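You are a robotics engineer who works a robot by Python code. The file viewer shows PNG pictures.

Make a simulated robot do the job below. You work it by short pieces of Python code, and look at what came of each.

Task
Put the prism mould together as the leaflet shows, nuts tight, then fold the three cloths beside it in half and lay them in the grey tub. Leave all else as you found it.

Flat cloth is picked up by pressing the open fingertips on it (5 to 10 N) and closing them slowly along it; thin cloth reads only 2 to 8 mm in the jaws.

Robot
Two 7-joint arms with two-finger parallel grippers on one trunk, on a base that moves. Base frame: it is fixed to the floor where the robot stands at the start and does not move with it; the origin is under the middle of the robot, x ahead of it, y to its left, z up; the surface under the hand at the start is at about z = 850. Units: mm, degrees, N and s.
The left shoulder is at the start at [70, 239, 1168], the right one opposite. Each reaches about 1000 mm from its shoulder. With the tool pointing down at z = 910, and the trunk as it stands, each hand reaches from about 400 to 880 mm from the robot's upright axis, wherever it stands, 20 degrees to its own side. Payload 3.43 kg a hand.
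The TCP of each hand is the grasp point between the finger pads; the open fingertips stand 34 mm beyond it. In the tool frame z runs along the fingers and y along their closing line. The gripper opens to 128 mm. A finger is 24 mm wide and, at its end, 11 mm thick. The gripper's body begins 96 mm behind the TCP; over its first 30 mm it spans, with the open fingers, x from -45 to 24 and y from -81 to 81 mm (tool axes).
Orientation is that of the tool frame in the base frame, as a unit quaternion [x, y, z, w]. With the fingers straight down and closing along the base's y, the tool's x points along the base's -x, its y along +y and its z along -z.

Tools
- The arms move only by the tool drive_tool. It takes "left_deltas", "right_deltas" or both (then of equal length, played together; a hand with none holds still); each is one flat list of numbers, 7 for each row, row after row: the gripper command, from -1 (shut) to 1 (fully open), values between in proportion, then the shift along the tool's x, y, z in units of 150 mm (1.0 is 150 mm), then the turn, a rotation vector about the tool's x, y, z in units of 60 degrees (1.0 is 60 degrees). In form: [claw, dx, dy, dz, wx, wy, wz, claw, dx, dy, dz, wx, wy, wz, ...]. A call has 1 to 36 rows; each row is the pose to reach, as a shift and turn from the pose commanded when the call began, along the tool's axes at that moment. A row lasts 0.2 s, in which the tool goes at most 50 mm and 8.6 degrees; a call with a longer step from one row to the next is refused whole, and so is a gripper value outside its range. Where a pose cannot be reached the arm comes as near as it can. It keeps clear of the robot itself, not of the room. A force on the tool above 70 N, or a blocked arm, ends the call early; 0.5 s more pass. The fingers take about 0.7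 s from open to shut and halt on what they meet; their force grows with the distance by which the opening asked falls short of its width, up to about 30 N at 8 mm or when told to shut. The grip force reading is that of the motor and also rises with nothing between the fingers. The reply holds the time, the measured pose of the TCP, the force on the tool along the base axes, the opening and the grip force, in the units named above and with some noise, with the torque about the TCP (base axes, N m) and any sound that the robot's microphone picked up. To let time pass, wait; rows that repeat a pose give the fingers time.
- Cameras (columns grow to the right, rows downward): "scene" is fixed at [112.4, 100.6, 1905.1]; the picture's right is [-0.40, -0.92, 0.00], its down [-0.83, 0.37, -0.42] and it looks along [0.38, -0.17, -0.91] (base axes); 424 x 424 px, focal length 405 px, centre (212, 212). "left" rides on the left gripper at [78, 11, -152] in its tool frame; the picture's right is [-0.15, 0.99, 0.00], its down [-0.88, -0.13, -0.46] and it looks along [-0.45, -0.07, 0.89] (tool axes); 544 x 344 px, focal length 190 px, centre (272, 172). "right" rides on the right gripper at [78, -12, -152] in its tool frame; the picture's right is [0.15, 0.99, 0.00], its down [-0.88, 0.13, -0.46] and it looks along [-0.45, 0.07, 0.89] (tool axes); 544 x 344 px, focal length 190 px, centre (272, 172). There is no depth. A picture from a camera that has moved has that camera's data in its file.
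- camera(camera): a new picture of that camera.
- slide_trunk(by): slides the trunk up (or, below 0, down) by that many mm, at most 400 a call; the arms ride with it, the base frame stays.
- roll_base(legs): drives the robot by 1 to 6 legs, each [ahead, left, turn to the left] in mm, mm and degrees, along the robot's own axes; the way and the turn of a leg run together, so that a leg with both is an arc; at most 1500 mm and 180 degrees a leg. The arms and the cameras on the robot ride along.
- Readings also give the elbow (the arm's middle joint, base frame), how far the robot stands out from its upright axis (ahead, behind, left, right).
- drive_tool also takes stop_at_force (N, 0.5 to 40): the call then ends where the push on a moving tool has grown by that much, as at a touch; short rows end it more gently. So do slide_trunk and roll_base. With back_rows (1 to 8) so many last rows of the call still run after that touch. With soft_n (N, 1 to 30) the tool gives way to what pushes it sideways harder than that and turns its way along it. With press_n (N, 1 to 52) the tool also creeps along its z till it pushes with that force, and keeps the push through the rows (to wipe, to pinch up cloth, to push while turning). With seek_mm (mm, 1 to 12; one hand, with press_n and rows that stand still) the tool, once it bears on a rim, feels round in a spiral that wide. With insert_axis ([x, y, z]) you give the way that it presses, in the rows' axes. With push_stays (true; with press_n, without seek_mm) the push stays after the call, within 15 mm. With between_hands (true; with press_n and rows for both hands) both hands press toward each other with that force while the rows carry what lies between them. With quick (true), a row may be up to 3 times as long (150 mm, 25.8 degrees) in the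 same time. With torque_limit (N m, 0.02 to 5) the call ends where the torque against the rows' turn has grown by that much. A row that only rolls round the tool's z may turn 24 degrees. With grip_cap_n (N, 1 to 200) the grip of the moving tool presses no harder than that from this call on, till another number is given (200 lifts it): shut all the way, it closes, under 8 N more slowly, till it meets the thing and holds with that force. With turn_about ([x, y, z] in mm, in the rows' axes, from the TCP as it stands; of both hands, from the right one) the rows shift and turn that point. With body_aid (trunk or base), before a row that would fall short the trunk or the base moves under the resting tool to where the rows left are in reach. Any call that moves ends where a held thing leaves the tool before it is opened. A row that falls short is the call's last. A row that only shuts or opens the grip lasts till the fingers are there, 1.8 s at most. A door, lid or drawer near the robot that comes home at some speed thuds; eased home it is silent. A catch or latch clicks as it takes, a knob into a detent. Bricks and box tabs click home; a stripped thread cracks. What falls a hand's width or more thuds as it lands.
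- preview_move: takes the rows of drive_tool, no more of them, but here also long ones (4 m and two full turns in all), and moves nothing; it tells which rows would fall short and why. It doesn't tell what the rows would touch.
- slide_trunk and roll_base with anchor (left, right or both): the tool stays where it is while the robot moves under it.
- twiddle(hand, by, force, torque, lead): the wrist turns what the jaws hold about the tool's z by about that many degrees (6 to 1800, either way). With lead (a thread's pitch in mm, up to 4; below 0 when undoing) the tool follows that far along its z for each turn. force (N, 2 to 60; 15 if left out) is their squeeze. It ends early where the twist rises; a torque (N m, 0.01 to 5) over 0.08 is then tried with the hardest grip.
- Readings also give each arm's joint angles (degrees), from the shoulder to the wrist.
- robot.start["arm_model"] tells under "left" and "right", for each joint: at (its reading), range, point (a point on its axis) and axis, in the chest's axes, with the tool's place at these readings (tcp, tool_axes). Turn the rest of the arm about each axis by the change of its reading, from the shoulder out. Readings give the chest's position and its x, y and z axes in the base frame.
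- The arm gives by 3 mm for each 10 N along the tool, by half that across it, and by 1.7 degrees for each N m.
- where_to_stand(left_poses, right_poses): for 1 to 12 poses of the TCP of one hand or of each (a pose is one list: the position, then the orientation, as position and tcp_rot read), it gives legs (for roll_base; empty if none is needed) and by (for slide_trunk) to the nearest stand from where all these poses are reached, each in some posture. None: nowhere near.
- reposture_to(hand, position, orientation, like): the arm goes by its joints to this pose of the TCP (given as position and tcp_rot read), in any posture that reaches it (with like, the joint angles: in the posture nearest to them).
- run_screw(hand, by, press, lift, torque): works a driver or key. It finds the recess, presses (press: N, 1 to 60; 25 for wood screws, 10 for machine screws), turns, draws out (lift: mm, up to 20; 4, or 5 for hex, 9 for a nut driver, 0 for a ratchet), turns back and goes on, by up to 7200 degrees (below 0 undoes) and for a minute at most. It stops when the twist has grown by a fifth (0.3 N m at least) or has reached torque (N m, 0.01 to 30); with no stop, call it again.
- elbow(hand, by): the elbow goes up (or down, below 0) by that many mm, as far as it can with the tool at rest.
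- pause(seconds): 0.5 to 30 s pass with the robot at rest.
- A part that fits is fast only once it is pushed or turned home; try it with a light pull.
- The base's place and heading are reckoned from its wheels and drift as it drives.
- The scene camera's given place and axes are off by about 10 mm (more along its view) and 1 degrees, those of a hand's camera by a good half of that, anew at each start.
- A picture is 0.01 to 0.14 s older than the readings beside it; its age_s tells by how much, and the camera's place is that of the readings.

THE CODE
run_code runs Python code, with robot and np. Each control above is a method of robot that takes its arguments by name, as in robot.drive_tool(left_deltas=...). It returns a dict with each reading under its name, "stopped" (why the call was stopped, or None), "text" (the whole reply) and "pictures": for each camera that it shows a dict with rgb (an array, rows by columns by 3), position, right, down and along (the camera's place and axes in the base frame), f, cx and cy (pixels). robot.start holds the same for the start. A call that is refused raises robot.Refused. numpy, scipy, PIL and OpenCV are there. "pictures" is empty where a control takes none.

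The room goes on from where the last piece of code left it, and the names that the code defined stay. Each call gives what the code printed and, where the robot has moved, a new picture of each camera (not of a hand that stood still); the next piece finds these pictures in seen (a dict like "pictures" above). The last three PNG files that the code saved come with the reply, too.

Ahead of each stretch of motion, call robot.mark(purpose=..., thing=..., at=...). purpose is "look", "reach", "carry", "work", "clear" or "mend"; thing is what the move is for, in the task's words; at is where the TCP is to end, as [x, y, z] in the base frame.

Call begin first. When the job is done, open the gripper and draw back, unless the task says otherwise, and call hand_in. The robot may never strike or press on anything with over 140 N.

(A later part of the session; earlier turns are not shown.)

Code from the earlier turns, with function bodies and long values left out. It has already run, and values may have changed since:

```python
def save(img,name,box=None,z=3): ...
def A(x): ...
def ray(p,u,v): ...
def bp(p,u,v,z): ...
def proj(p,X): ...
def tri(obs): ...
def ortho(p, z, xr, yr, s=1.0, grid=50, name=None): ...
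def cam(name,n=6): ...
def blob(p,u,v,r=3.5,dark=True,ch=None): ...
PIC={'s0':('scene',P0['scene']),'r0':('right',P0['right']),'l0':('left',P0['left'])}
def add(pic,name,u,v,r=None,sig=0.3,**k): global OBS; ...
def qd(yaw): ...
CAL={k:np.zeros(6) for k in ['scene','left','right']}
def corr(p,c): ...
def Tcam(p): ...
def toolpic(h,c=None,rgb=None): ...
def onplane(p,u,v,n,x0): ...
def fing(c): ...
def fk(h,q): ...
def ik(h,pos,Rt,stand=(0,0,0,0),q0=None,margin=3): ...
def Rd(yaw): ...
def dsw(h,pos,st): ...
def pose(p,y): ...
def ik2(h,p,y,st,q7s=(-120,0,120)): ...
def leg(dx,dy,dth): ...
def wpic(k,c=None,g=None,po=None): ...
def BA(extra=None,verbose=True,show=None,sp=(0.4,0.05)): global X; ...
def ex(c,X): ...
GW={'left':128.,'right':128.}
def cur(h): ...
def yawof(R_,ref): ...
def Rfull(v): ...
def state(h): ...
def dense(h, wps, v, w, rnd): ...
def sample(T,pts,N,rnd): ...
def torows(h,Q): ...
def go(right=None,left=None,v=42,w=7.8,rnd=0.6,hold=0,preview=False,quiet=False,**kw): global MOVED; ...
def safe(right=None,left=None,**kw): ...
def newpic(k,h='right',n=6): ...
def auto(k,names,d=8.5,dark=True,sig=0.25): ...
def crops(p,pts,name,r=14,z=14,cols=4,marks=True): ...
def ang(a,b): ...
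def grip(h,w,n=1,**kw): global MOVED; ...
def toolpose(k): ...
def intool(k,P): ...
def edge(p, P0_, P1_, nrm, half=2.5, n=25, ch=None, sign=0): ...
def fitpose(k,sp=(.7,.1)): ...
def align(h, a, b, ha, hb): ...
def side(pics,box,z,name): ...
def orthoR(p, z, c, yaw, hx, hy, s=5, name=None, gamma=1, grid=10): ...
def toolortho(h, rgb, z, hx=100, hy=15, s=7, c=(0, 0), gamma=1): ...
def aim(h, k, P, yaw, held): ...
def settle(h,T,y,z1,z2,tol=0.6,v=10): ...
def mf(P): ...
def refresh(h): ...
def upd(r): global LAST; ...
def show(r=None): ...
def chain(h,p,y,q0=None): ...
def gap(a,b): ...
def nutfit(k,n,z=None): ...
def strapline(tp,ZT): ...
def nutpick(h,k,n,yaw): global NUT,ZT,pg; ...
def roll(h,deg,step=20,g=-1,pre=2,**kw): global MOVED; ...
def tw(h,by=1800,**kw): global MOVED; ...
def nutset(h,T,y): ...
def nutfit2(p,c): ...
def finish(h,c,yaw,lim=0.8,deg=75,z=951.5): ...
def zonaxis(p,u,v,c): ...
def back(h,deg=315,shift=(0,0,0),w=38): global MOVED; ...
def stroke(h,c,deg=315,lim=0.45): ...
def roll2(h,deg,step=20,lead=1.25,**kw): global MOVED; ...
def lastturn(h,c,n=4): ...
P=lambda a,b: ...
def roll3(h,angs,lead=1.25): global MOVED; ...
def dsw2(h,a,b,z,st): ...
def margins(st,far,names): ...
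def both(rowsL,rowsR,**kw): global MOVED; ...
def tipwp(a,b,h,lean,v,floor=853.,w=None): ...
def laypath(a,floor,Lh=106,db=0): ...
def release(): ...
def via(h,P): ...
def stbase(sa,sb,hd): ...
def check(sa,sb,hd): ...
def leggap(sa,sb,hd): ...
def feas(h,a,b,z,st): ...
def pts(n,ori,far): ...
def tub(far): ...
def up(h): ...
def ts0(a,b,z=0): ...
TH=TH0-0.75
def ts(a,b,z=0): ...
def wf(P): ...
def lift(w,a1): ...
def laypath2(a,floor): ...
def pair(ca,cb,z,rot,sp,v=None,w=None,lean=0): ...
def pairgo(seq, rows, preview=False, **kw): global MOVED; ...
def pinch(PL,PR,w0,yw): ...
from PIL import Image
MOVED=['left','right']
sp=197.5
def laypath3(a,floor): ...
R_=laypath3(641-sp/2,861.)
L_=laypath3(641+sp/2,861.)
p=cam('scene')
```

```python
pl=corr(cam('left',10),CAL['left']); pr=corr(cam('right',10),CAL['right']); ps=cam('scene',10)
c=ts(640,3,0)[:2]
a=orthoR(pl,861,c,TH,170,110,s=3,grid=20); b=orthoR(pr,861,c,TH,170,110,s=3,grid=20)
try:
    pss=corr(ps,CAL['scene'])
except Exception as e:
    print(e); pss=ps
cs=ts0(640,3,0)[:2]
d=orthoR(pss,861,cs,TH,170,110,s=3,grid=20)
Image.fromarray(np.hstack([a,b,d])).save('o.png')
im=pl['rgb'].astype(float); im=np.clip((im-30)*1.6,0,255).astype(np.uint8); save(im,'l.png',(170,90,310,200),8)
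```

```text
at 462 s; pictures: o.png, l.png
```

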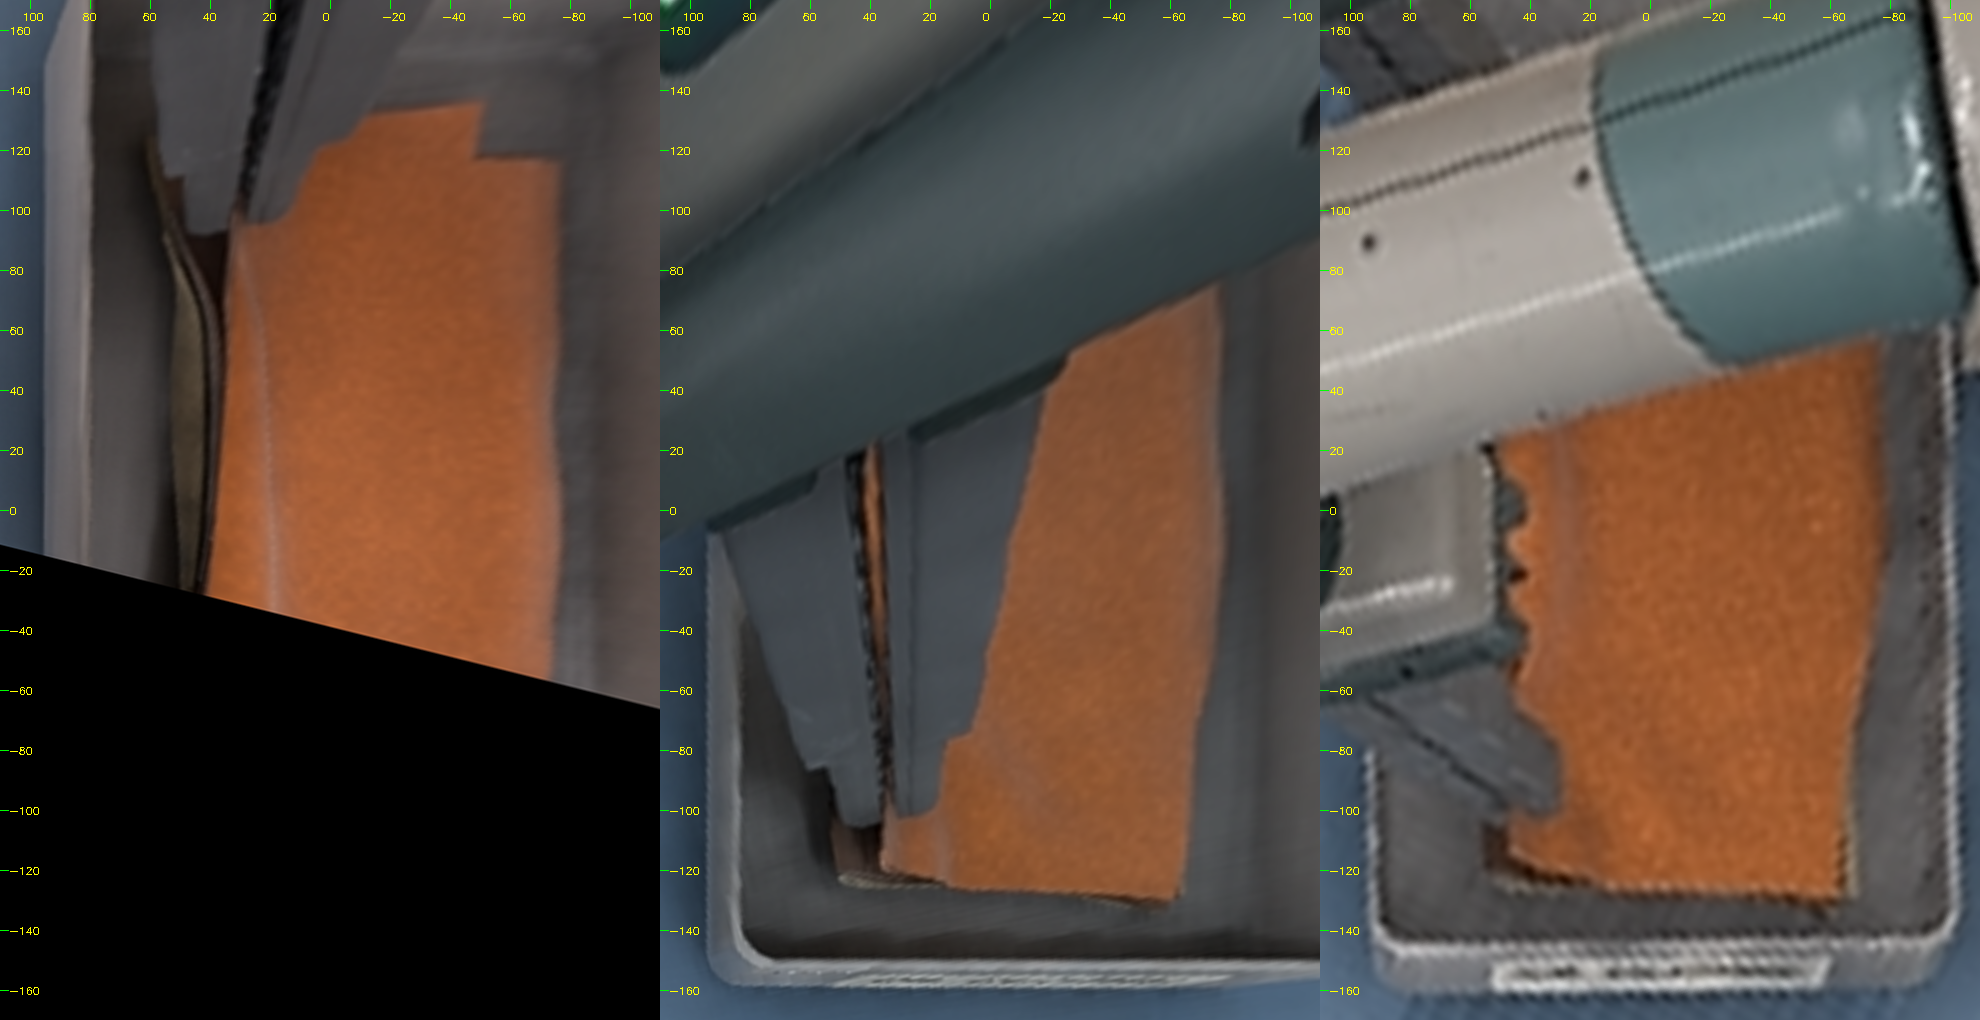

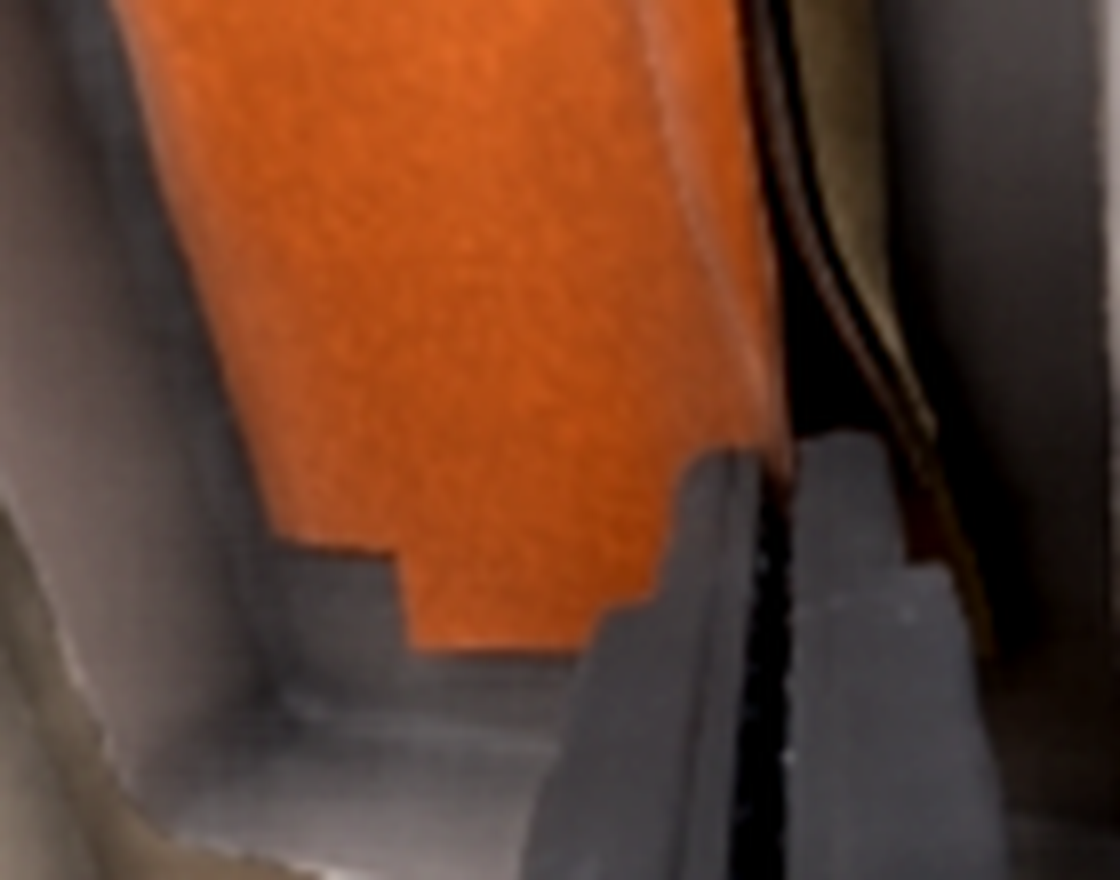

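```python
import datetime; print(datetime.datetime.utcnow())
print(list(PIC.keys()))
g=[(k,np.shape(v)) for k,v in globals().items() if isinstance(v,(np.ndarray,list,tuple)) and not k.startswith('_') and np.size(np.array(v,dtype=object))<40]
print(g[-90:])
PL0,PR0,PS0=pl,pr,pss
save(pl['rgb'],'l.png',None,2.5)
save(pr['rgb'],'r.png',None,2.5)
print(wf(pl['position']),wf(pr['position']))
```

```text
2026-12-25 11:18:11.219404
['s0', 'r0', 'l0', 's1', 'r1', 'l1', 'r2', 'r3', 'r4', 'r5', 'r6', 'r7', 'r8', 'r9', 'r10', 'r11', 'r12', 'r13', 'r14', 'r15', 'l2', 'l3', 'r16', 'l4', 'l5', 'r17', 'l6', 'r18', 'r19', 'r20', 'r21', 'r22', 'r23', 'r24', 'r25', 'r26', 'r27', 'r28', 'r29', 'l7', 'r30', 'r31', 'r32', 'r33', 'r34', 'tmp', 'l8', 'r35', 'r40', 'l40', 's40']
Traceback (most recent call last):
  File "code133", line 4, in <module>
    g=[(k,np.shape(v)) for k,v in globals().items() if isinstance(v,(np.ndarray,list,tuple)) and not k.startswith('_') and np.size(np.array(v,dtype=object))<40]
          ~~~~~~~~^^^
ValueError: setting an array element with a sequence. The requested array has an inhomogeneous shape after 2 dimensions. The detected shape was (7, 5) + inhomogeneous part.
at 462 s; pictures: none, as the robot has not moved
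```

```python
PL0,PR0,PS0=pl,pr,pss
print(wf(pl['position']),wf(pr['position']))
save(pl['rgb'],'l.png',None,2.5)
s0=wpic('s0'); 
orthoR(s0,851,ts0(320,235,0)[:2],TH,170,170,s=3,name='o0.png',grid=20)
l4=wpic('l40'); r4=wpic('r40'); print(l4['position'],r4['position'])
a=orthoR(l4,851,ts(320,235,0)[:2],TH,170,170,s=3,grid=20); b=orthoR(r4,851,ts(320,235,0)[:2],TH,170,170,s=3,grid=20)
Image.fromarray(np.hstack([a,b])).save('o1.png')
```

```text
[ 665.6  140.7 1032.9] [ 459.3  128.7 1046. ]
[ 597.47787205  370.86881222 1133.49357422] [ 452.9795895   221.79004413 1141.92595574]
at 462 s; pictures: l.png, o0.png
```

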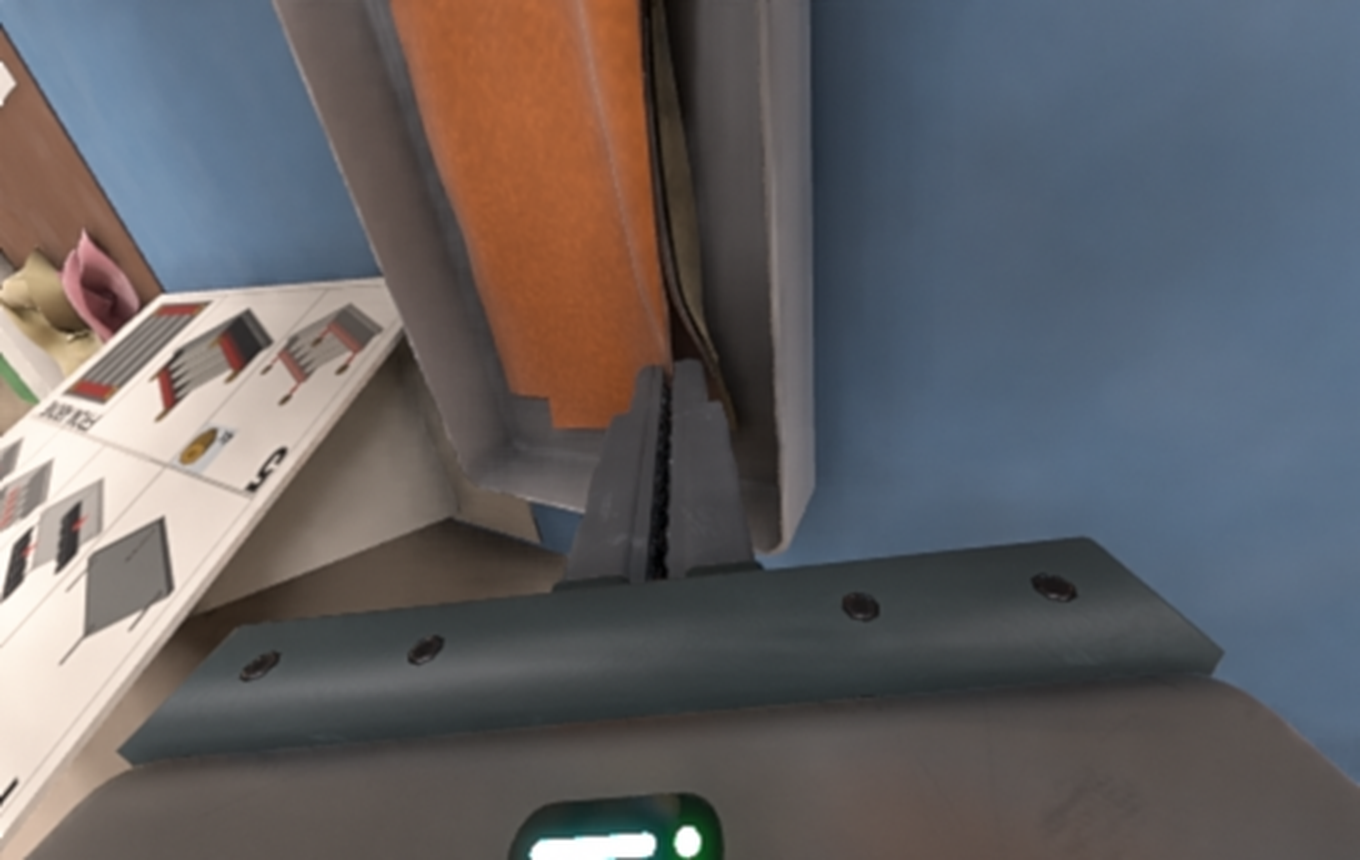

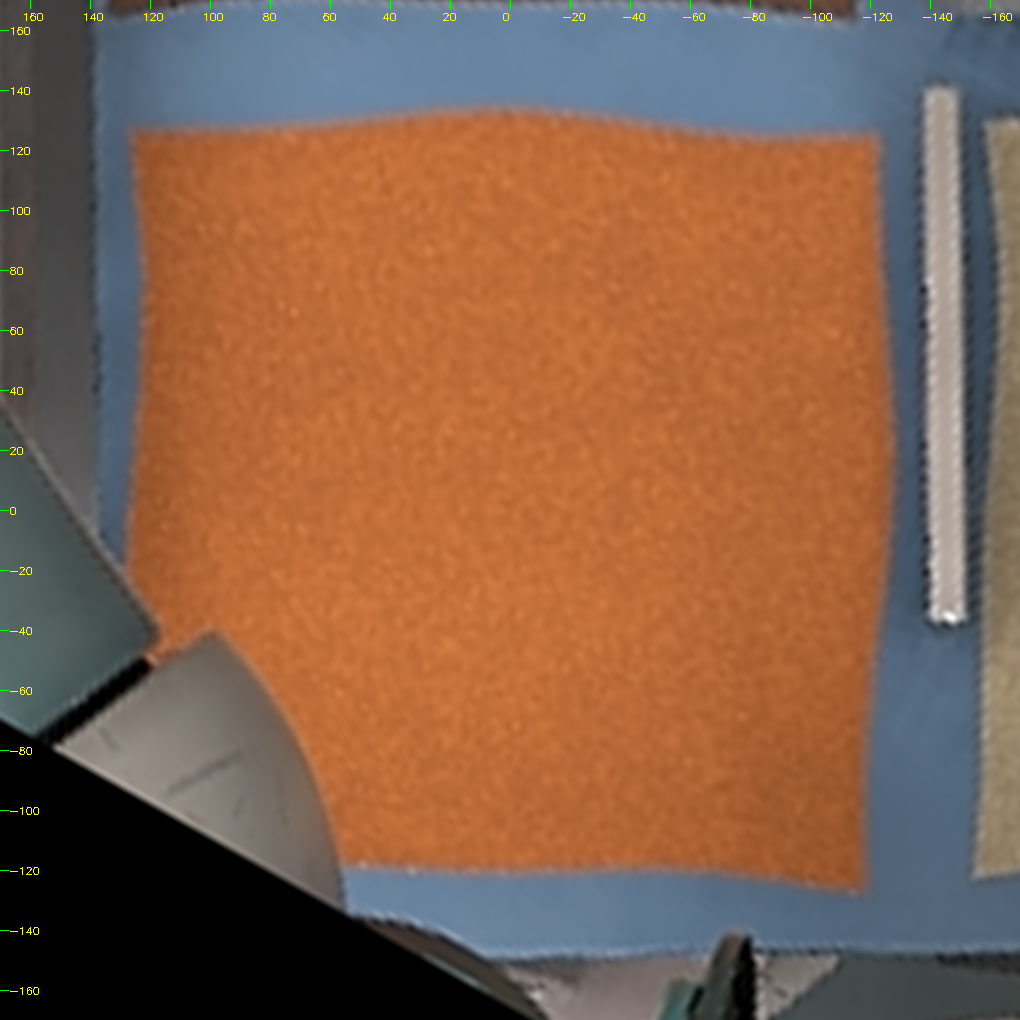

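```python
def lift3(a,a2):
    pts=[(a,19,55,22,14),(a,-3,95,12,16),(a,10,140,4,20),(a-10,50,182,0,24),((a+a2)/2-5,115,184,0,24),(a2,150,165,0,20),(a2,150,138,0,14)]
    return [tipwp(aa,b,h,l,v,851.) for aa,b,h,l,v in pts]
def lay4(a):
    return [tipwp(a,b,h,l,v,851.) for b,h,l,v in[(152,120,0,12),(168,101,3,11),(197,73,9,13),(233,40,16,13),(260,16,20,11),(272,13,20,8)]]
AC=600.
R_=lift3(641-sp/2,AC-sp/2); L_=lift3(641+sp/2,AC+sp/2)
Q=go(right=R_,left=L_,preview=True)
print(np.round([np.linalg.norm(u[:3]-v[:3]) for u,v in zip(Q['left'],Q['right'])],0))
print(np.round([wf(q[:3]) for q in Q['left'][::2]],0))
Q=go(right=R_[-1:]+lay4(AC-sp/2),left=L_[-1:]+lay4(AC+sp/2),preview=True)
```

```text
20 rows: every row is in reach
[197. 197. 197. 197. 198. 198. 198. 198. 197. 197. 197. 197. 197. 197.
 197. 197. 197. 197. 198. 198.]
[[ 740.   56.  911.]
 [ 740.   40.  929.]
 [ 740.   22.  952.]
 [ 740.    7.  979.]
 [ 740.   11. 1014.]
 [ 734.   34. 1049.]
 [ 725.   71. 1068.]
 [ 714.  114. 1067.]
 [ 701.  144. 1051.]
 [ 699.  150. 1028.]]
29 rows: right hand would fall short: row 23, 24, 25, 26, 27, 28, 29 (row 23: joint 2 at its end (1 is at the shoulder); short by 6.0 mm and 1.0 degrees; no clear posture reaches the last pose from here; it does with the base 71.0 mm ahead and 71.0 to the left and the trunk moved by 150.0; with body_aid the robot looks for a place from which the rows are in reach)
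at 462 s; pictures: scene
```

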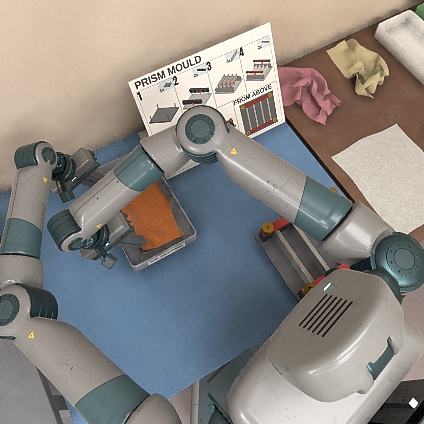

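```python
def u3(rot): 
    t=np.radians(TH+rot); return A([np.cos(t),np.sin(t),0.])
def tp(ca,cb,rot,s,h,lean,floor=851.,spx=None,w=None):
    # pair pose by its fingertips: s along the way of laying (left of the pair's line), lean toward that way
    spx=sp if spx is None else spx
    r=np.radians(rot); u=A([np.cos(r),np.sin(r)]); t=A([-u[1],u[0]]); l=np.radians(lean)
    c=A([ca,cb])+t*(s+34*np.sin(l)); z=floor+h+34*np.cos(l); U=u3(rot); tl=(-lean*U[0],-lean*U[1])
    return {'left':(ts(*(c+u*spx/2),z),TH+rot,w,None,tl),'right':(ts(*(c-u*spx/2),z),TH+rot,w,None,tl)}
LAY=[(2,120,0),(18,101,3),(47,73,9),(83,40,16),(110,16,20),(122,13,20)]
for (ca,cb,ro) in[(485,165,50),(470,190,65),(440,225,85),(520,160,35)]:
    seq=[tp(641,0,0,10,90,12),tp(641,20,0,0,180,0),tp((641+ca)/2,(20+cb)/2,ro/2,0,184,0),tp(ca,cb,ro,0,160,0)]+[tp(ca,cb,ro,*x) for x in LAY]
    print(ca,cb,ro); Q=pairgo(seq,[4,4,5,5,2,1,2,2,2,1],preview=True)
```

```text
485 165 50
30 rows; spacing 193.0..197.5; steps 30.1 5.0; every row is in reach
470 190 65
30 rows; spacing 189.9..197.5; steps 35.4 6.5; every row is in reach
440 225 85
30 rows; spacing 184.6..197.5; steps 42.6 8.5; left hand would fall short: row 27, 28, 29, 30 (row 27: joint 4 at its end (1 is at the shoulder); short by 14.0 mm and 2.0 degrees; the last pose is in reach with the trunk moved by 100.0 mm; with body_aid the robot looks for a place from which the rows are in reach)
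520 160 35
30 rows; spacing 195.3..197.5; steps 24.8 3.9; right hand would fall short: row 29, 30 (row 29: joint 2 at its end (1 is at the shoulder); short by 12.0 mm and 1.0 degrees; no clear posture reaches the last pose from here; it does with the base 0.0 mm ahead and 100.0 to the left and the trunk moved by -150.0; it does with the tool turned by [23.0, 20.0, 0.0] degrees about the base axes; with body_aid the robot looks for a place from which the rows are in reach)
at 462 s; pictures: scene
```

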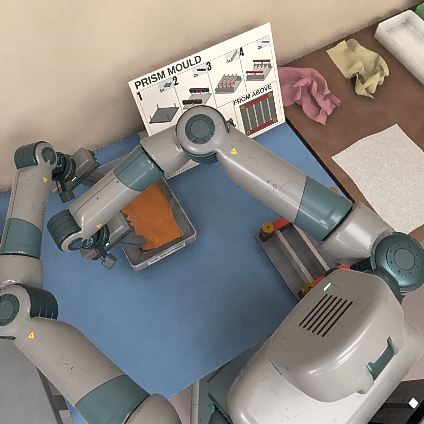

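```python
CA,CB,RO=480.,170.,52.
seq=[tp(641,0,0,19,55,22),tp(641,0,0,-2,95,12),tp(641,0,0,8,145,3),tp(632,28,3,0,182,0)]+[tp(632+(CA-632)*u,28+(CB-28)*u,3+(RO-3)*u,0,186,0) for u in(.3,.6,.85)]+[tp(CA,CB,RO,0,168,0),tp(CA,CB,RO,0,140,0)]
mid=lambda s:[float(x) for x in (A(s['left'][0])+A(s['right'][0]))/2]
robot.mark(purpose='mend',thing='orange cloth',at=mid(seq[-1]))
Q=pairgo(seq,[3.2,3,2.8,2.6,3,3,2.8,2.6,2.4])
```

```text
28 rows; spacing 196.0..197.5; steps 28.0 4.8; every row is in reach
right pos [407.4, 134.4, 1025.46] yaw 57.90 tilt -0.26 -0.07 F [-0.4, 0.5, -0.3] T [-0.1, -0.06, -0.02] w 2.5 29.9 q [104.7, 3.1, -89.4, 109.4, -75.8, 86.7, -113.3]
left pos [512.66, 301.24, 1022.76] yaw 57.99 tilt -0.24 0.17 F [-0.2, -0.3, 0.2] T [0.03, -0.04, -0.01] w 2.9 8.0 q [96.7, 43.6, -84.4, 106.7, -82.4, 98.3, -76.8]
{'stopped': None, 'clock': 468.2, 'chest position': [38.9, -98.0, 1166.7]}
at 469 s; pictures: scene, right, left
```

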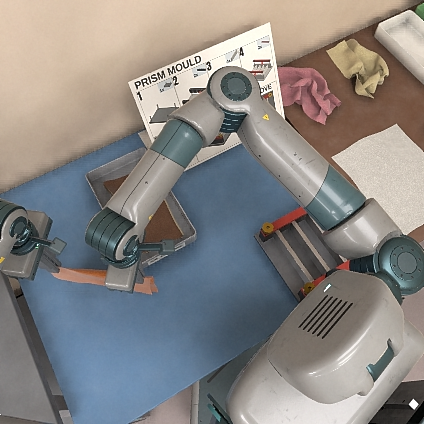

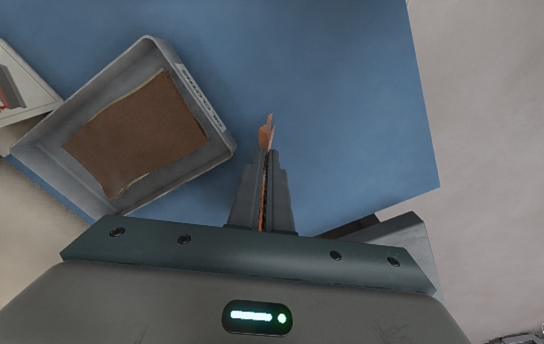

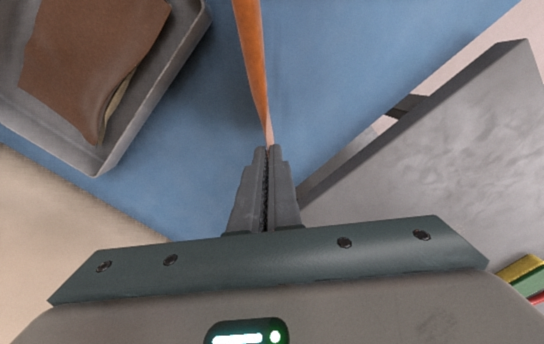

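```python
pl=corr(cam('left',10),CAL['left']); pr=corr(cam('right',10),CAL['right']); ps=corr(cam('scene',10),CAL['scene'])
c=ts(640,3,0)[:2]
a=orthoR(pl,858,c,TH,170,110,s=3,grid=20); b=orthoR(pr,858,c,TH,170,110,s=3,grid=20)
Image.fromarray(np.hstack([a,b])).save('o.png')
save(ps['rgb'],'s.png',(20,230,190,320),6)
save(pr['rgb'],'r.png',(220,90,320,180),8)
```

```text
at 469 s; pictures: o.png, s.png, r.png
```

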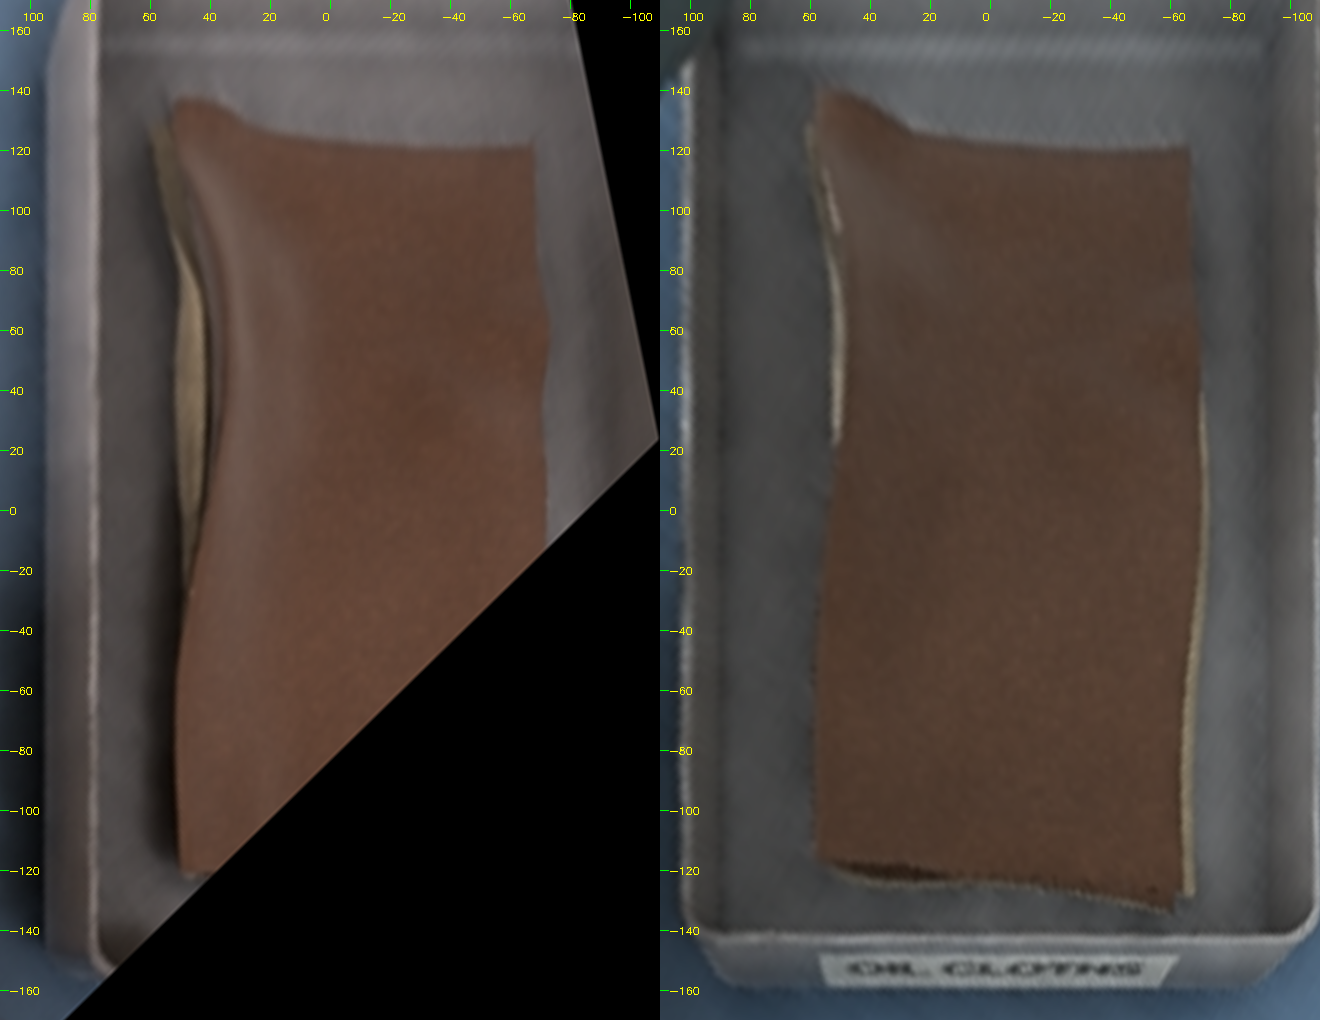

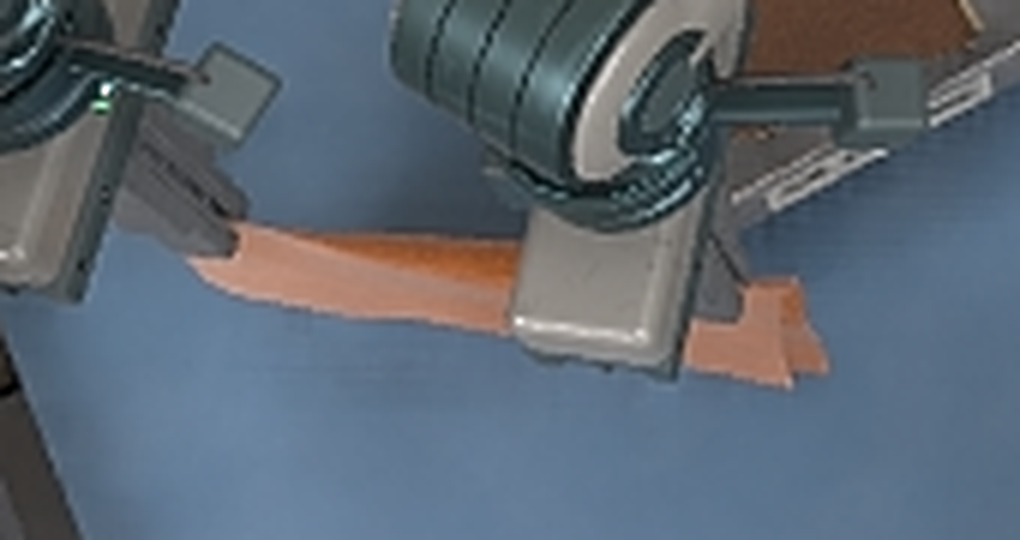

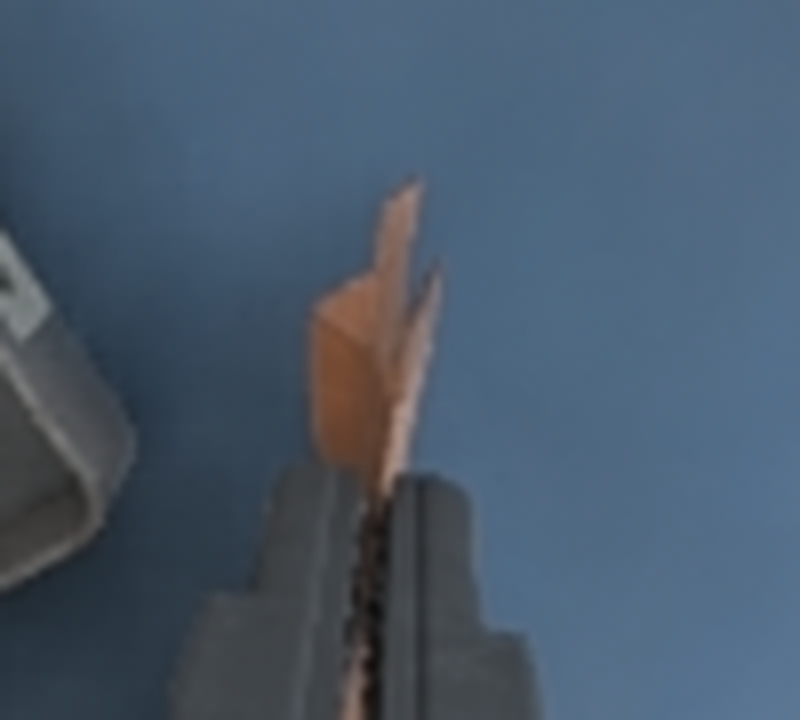

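```python
seq=[tp(CA,CB,RO,*x) for x in LAY]
robot.mark(purpose='mend',thing='orange cloth',at=mid(seq[-1]))
Q=pairgo(seq,[2,2.2,3,3.6,3,1.6])
pl=corr(cam('left',10),CAL['left']); pr=corr(cam('right',10),CAL['right']); ps=corr(cam('scene',10),CAL['scene'])
def uvw(U,S,z=851.):
    r=np.radians(RO); return ts(CA+U*np.cos(r)-S*np.sin(r),CB+U*np.sin(r)+S*np.cos(r),z)
def loc(P):
    a=wf(P); r=np.radians(RO); d=A([a[0]-CA,a[1]-CB]); return A([d@[np.cos(r),np.sin(r)],d@[-np.sin(r),np.cos(r)],a[2]])
c=uvw(0,70)[:2]
a=orthoR(pl,852,c,TH+RO,170,110,s=3,grid=20); b=orthoR(pr,852,c,TH+RO,170,110,s=3,grid=20)
Image.fromarray(np.hstack([a,b])).save('o.png')
```

```text
18 rows; spacing 197.3..197.5; steps 14.0 1.9; every row is in reach
right pos [295.63, 203.16, 896.13] yaw 57.89 tilt -10.23 -16.73 F [0.2, 0.6, 0.4] T [-0.09, 0.09, -0.06] w 2.5 29.9 q [78.4, -23.4, -90.2, 99.4, -102.8, 115.4, -97.8]
left pos [399.8, 372.12, 895.68] yaw 57.92 tilt -10.43 -17.49 F [-0.1, -1.4, -0.1] T [0.26, -0.03, 0.08] w 2.7 8.2 q [79.7, 74.3, -86.5, 128.1, -98.1, 66.4, -86.5]
{'stopped': None, 'clock': 472.9, 'chest position': [37.2, -96.9, 1166.5]}
at 473 s; pictures: scene, right, left, o.png
```

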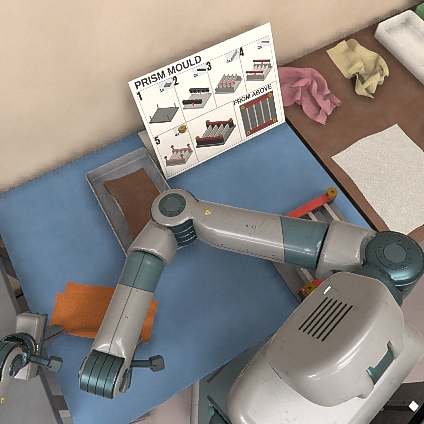

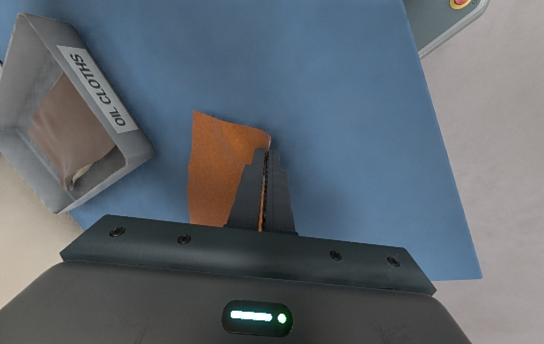

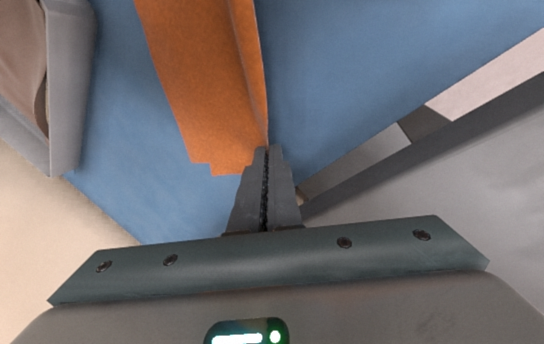

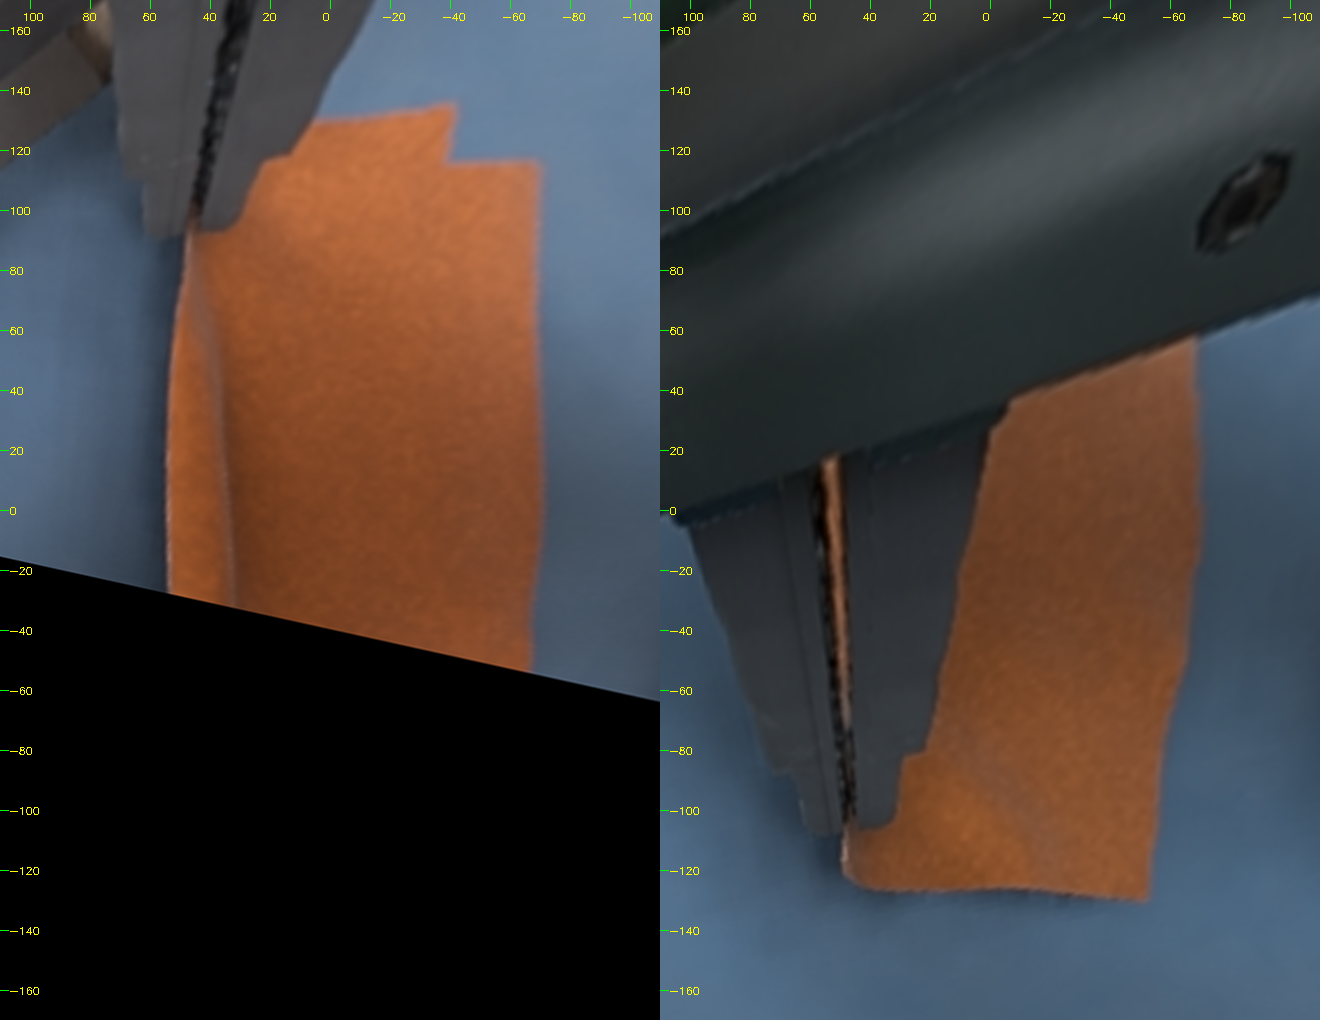

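```python
UL=sp/2
def L1(S,h,lean,w,v=None,U=None):
    U=UL if U is None else U; l=np.radians(lean); u=u3(RO)
    return (uvw(U,S+34*np.sin(l),851+h+34*np.cos(l)),TH+RO,w,v,(-lean*u[0],-lean*u[1]))
print(loc(cur('left')[0]))
path=[L1(122,14,18,16,4),L1(125,17,8,44,5),L1(128,15,0,66,5)]
go(left=path,preview=True)
robot.mark(purpose='mend',thing='orange cloth',at=[float(x) for x in path[-1][0]])
r=go(left=path,w=5)
def look(name='o.png',z=852):
    global pl,ps
    pl=corr(cam('left',10),CAL['left']); ps=corr(cam('scene',12),CAL['scene'])
    a=orthoR(pl,z,uvw(70,100)[:2],TH+RO,90,120,s=4,grid=10)
    r=np.radians(RO); c0=ts0(CA+70*np.cos(r)-100*np.sin(r),CB+70*np.sin(r)+100*np.cos(r),0)[:2]
    b=orthoR(ps,z,c0,TH+RO,90,120,s=4,grid=10)
    Image.fromarray(np.hstack([a,b])).save(name)
look()
```

```text
[ 99.02708552 133.45904366 895.7       ]
5 rows: every row is in reach
left pos [404.56, 368.98, 900.24] yaw 57.95 tilt -0.21 0.11 F [-1.0, 0.1, 0.4] T [-0.01, -0.18, -0.01] w 65.7 0.1 q [85.1, 61.7, -88.5, 121.9, -93.5, 88.8, -80.4]
{'stopped': None, 'clock': 474.6, 'chest position': [37.8, -97.1, 1166.4]}
at 475 s; pictures: scene, left, o.png
```

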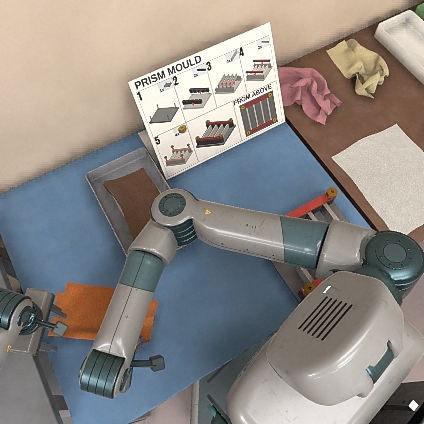

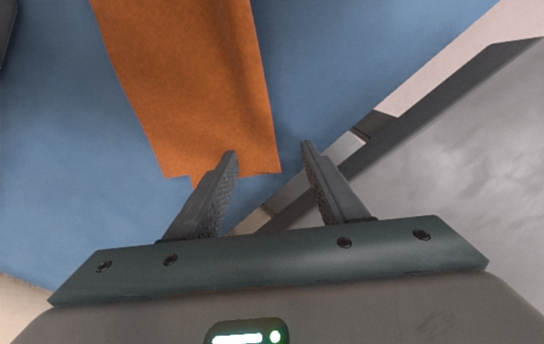

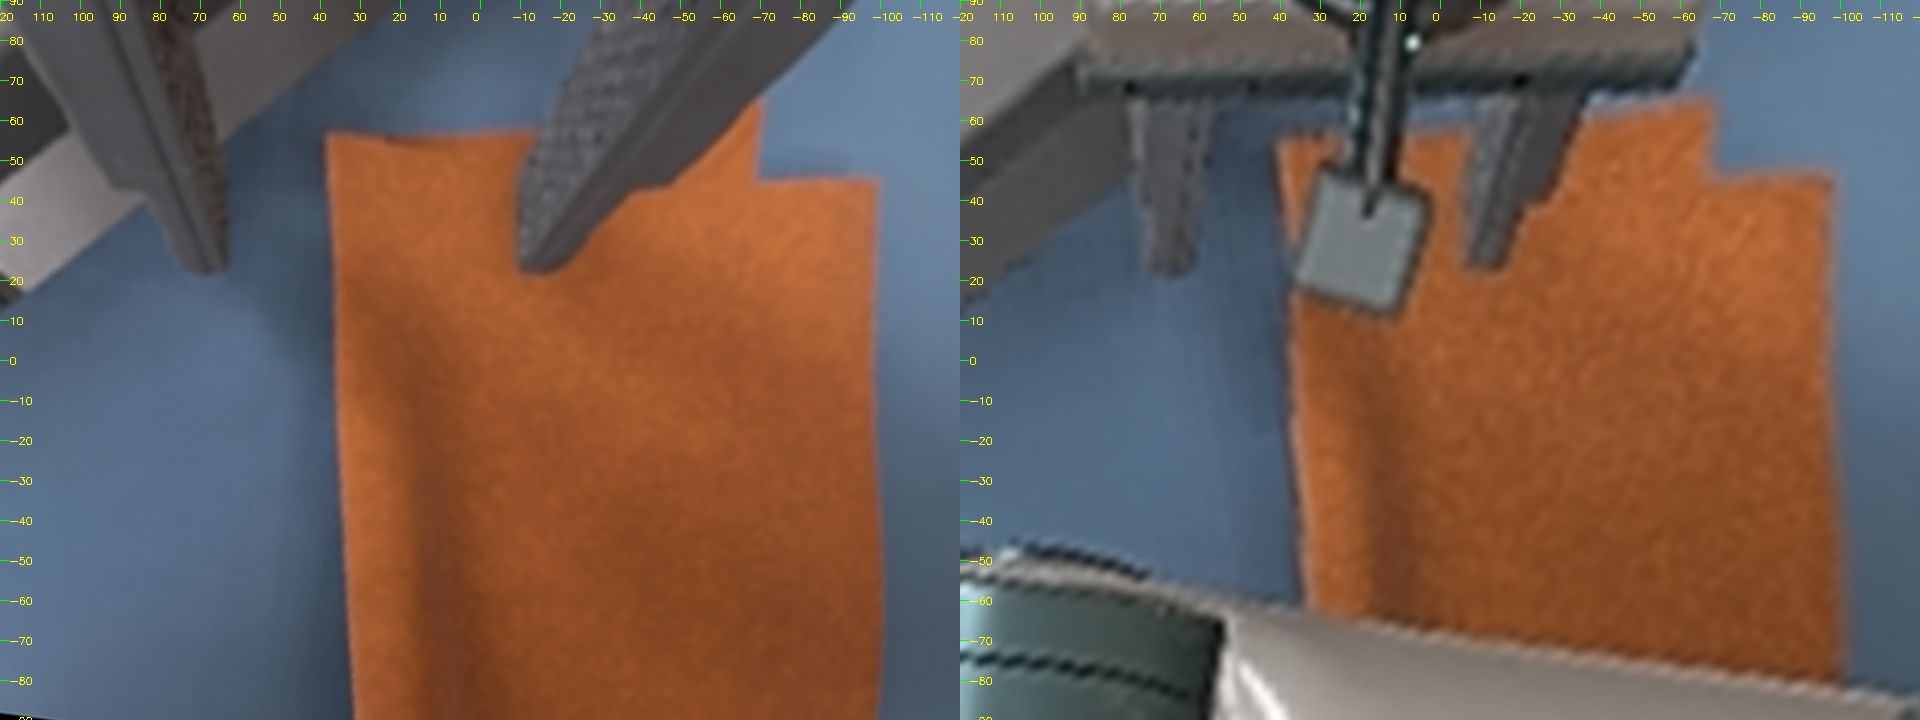

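```python
robot.mark(purpose='mend',thing='orange cloth',at=[float(x) for x in uvw(UL,138,887)])
r=go(left=[L1(128,1.0,0,66,5)],rnd=0,stop_at_force=4)
def wipe(w0,d,n,press=4,pre=2):
    global MOVED
    rows=[w0/64-1,0,0,0,0,0,0]*pre
    for x in list(np.linspace(0,d,n+1)[1:])+[d]: rows+=[(w0-x)/64-1,0,x/2/150,0,0,0,0]
    r=robot.drive_tool(left_deltas=[float(x) for x in rows],press_n=press); upd(r); GW['left']=w0-d; MOVED=['left']; show(); print(loc(cur('left')[0]))
wipe(66,20,5)
look()
```

```text
left pos [404.32, 368.51, 886.88] yaw 57.89 tilt 0.13 -0.11 F [-0.7, 0.5, 3.5] T [-0.05, -0.1, 0.01] w 65.5 0.0 q [83.7, 61.5, -89.1, 122.0, -95.3, 87.8, -80.2]
{'stopped': None, 'clock': 475.5, 'chest position': [37.5, -97.0, 1166.4]}
left pos [396.64, 373.69, 886.76] yaw 57.68 tilt 0.00 -0.23 F [1.0, -0.6, 3.2] T [-0.08, -0.18, -0.03] w 45.7 1.3 q [83.5, 63.0, -88.9, 122.8, -95.4, 87.5, -81.1]
{'stopped': None, 'clock': 477.5, 'chest position': [37.4, -97.4, 1166.4]}
[ 98.67732152 136.99283272 886.8       ]
at 478 s; pictures: scene, left, o.png
```

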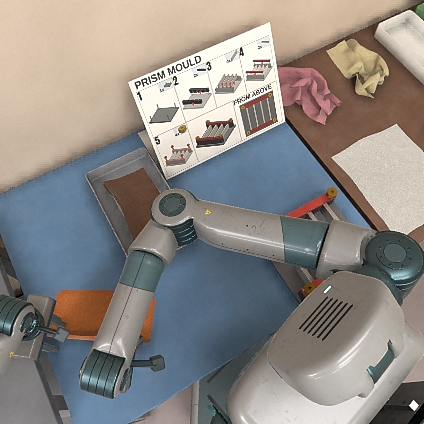

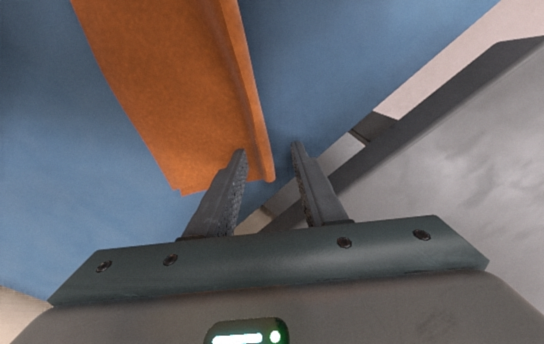

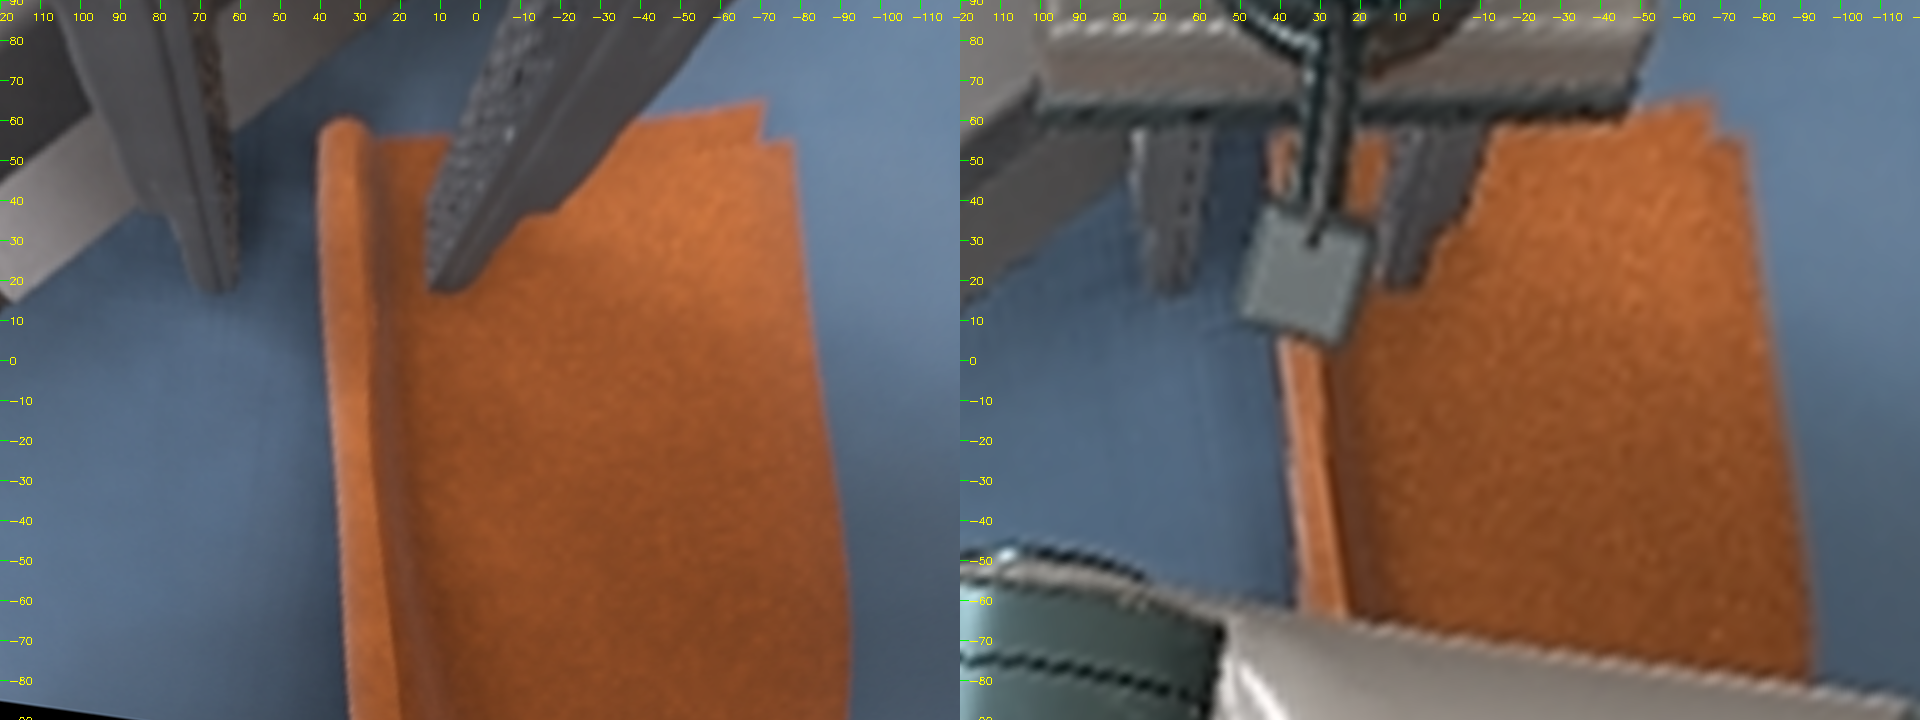

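```python
robot.mark(purpose='mend',thing='orange cloth',at=[float(x) for x in uvw(UL,123.5,887)])
rows=[]
for w,dy in[(42,2),(38,4),(38,4),(33,1.5),(28,-1),(23,-3.5),(18,-6),(13,-8.5),(8,-11),(0,-13.7),(0,-13.7),(0,-13.7),(0,-13.7)]:
    rows+=[w/64-1,0,dy/150,0,0,0,0]
r=robot.drive_tool(left_deltas=[float(x) for x in rows],press_n=4); upd(r); GW['left']=0; MOVED=['left']; show(); print(loc(cur('left')[0]))
look()
```

```text
left pos [407.07, 367.33, 886.63] yaw 57.64 tilt 0.18 0.11 F [-2.8, 1.3, 3.6] T [0.03, 0.01, 0.01] w 2.5 22.5 q [83.5, 60.9, -88.7, 121.5, -95.3, 88.2, -80.4]
{'stopped': None, 'clock': 480.3, 'chest position': [36.9, -97.1, 1166.5]}
[ 98.81795826 124.79323349 886.6       ]
at 480 s; pictures: scene, left, o.png
```

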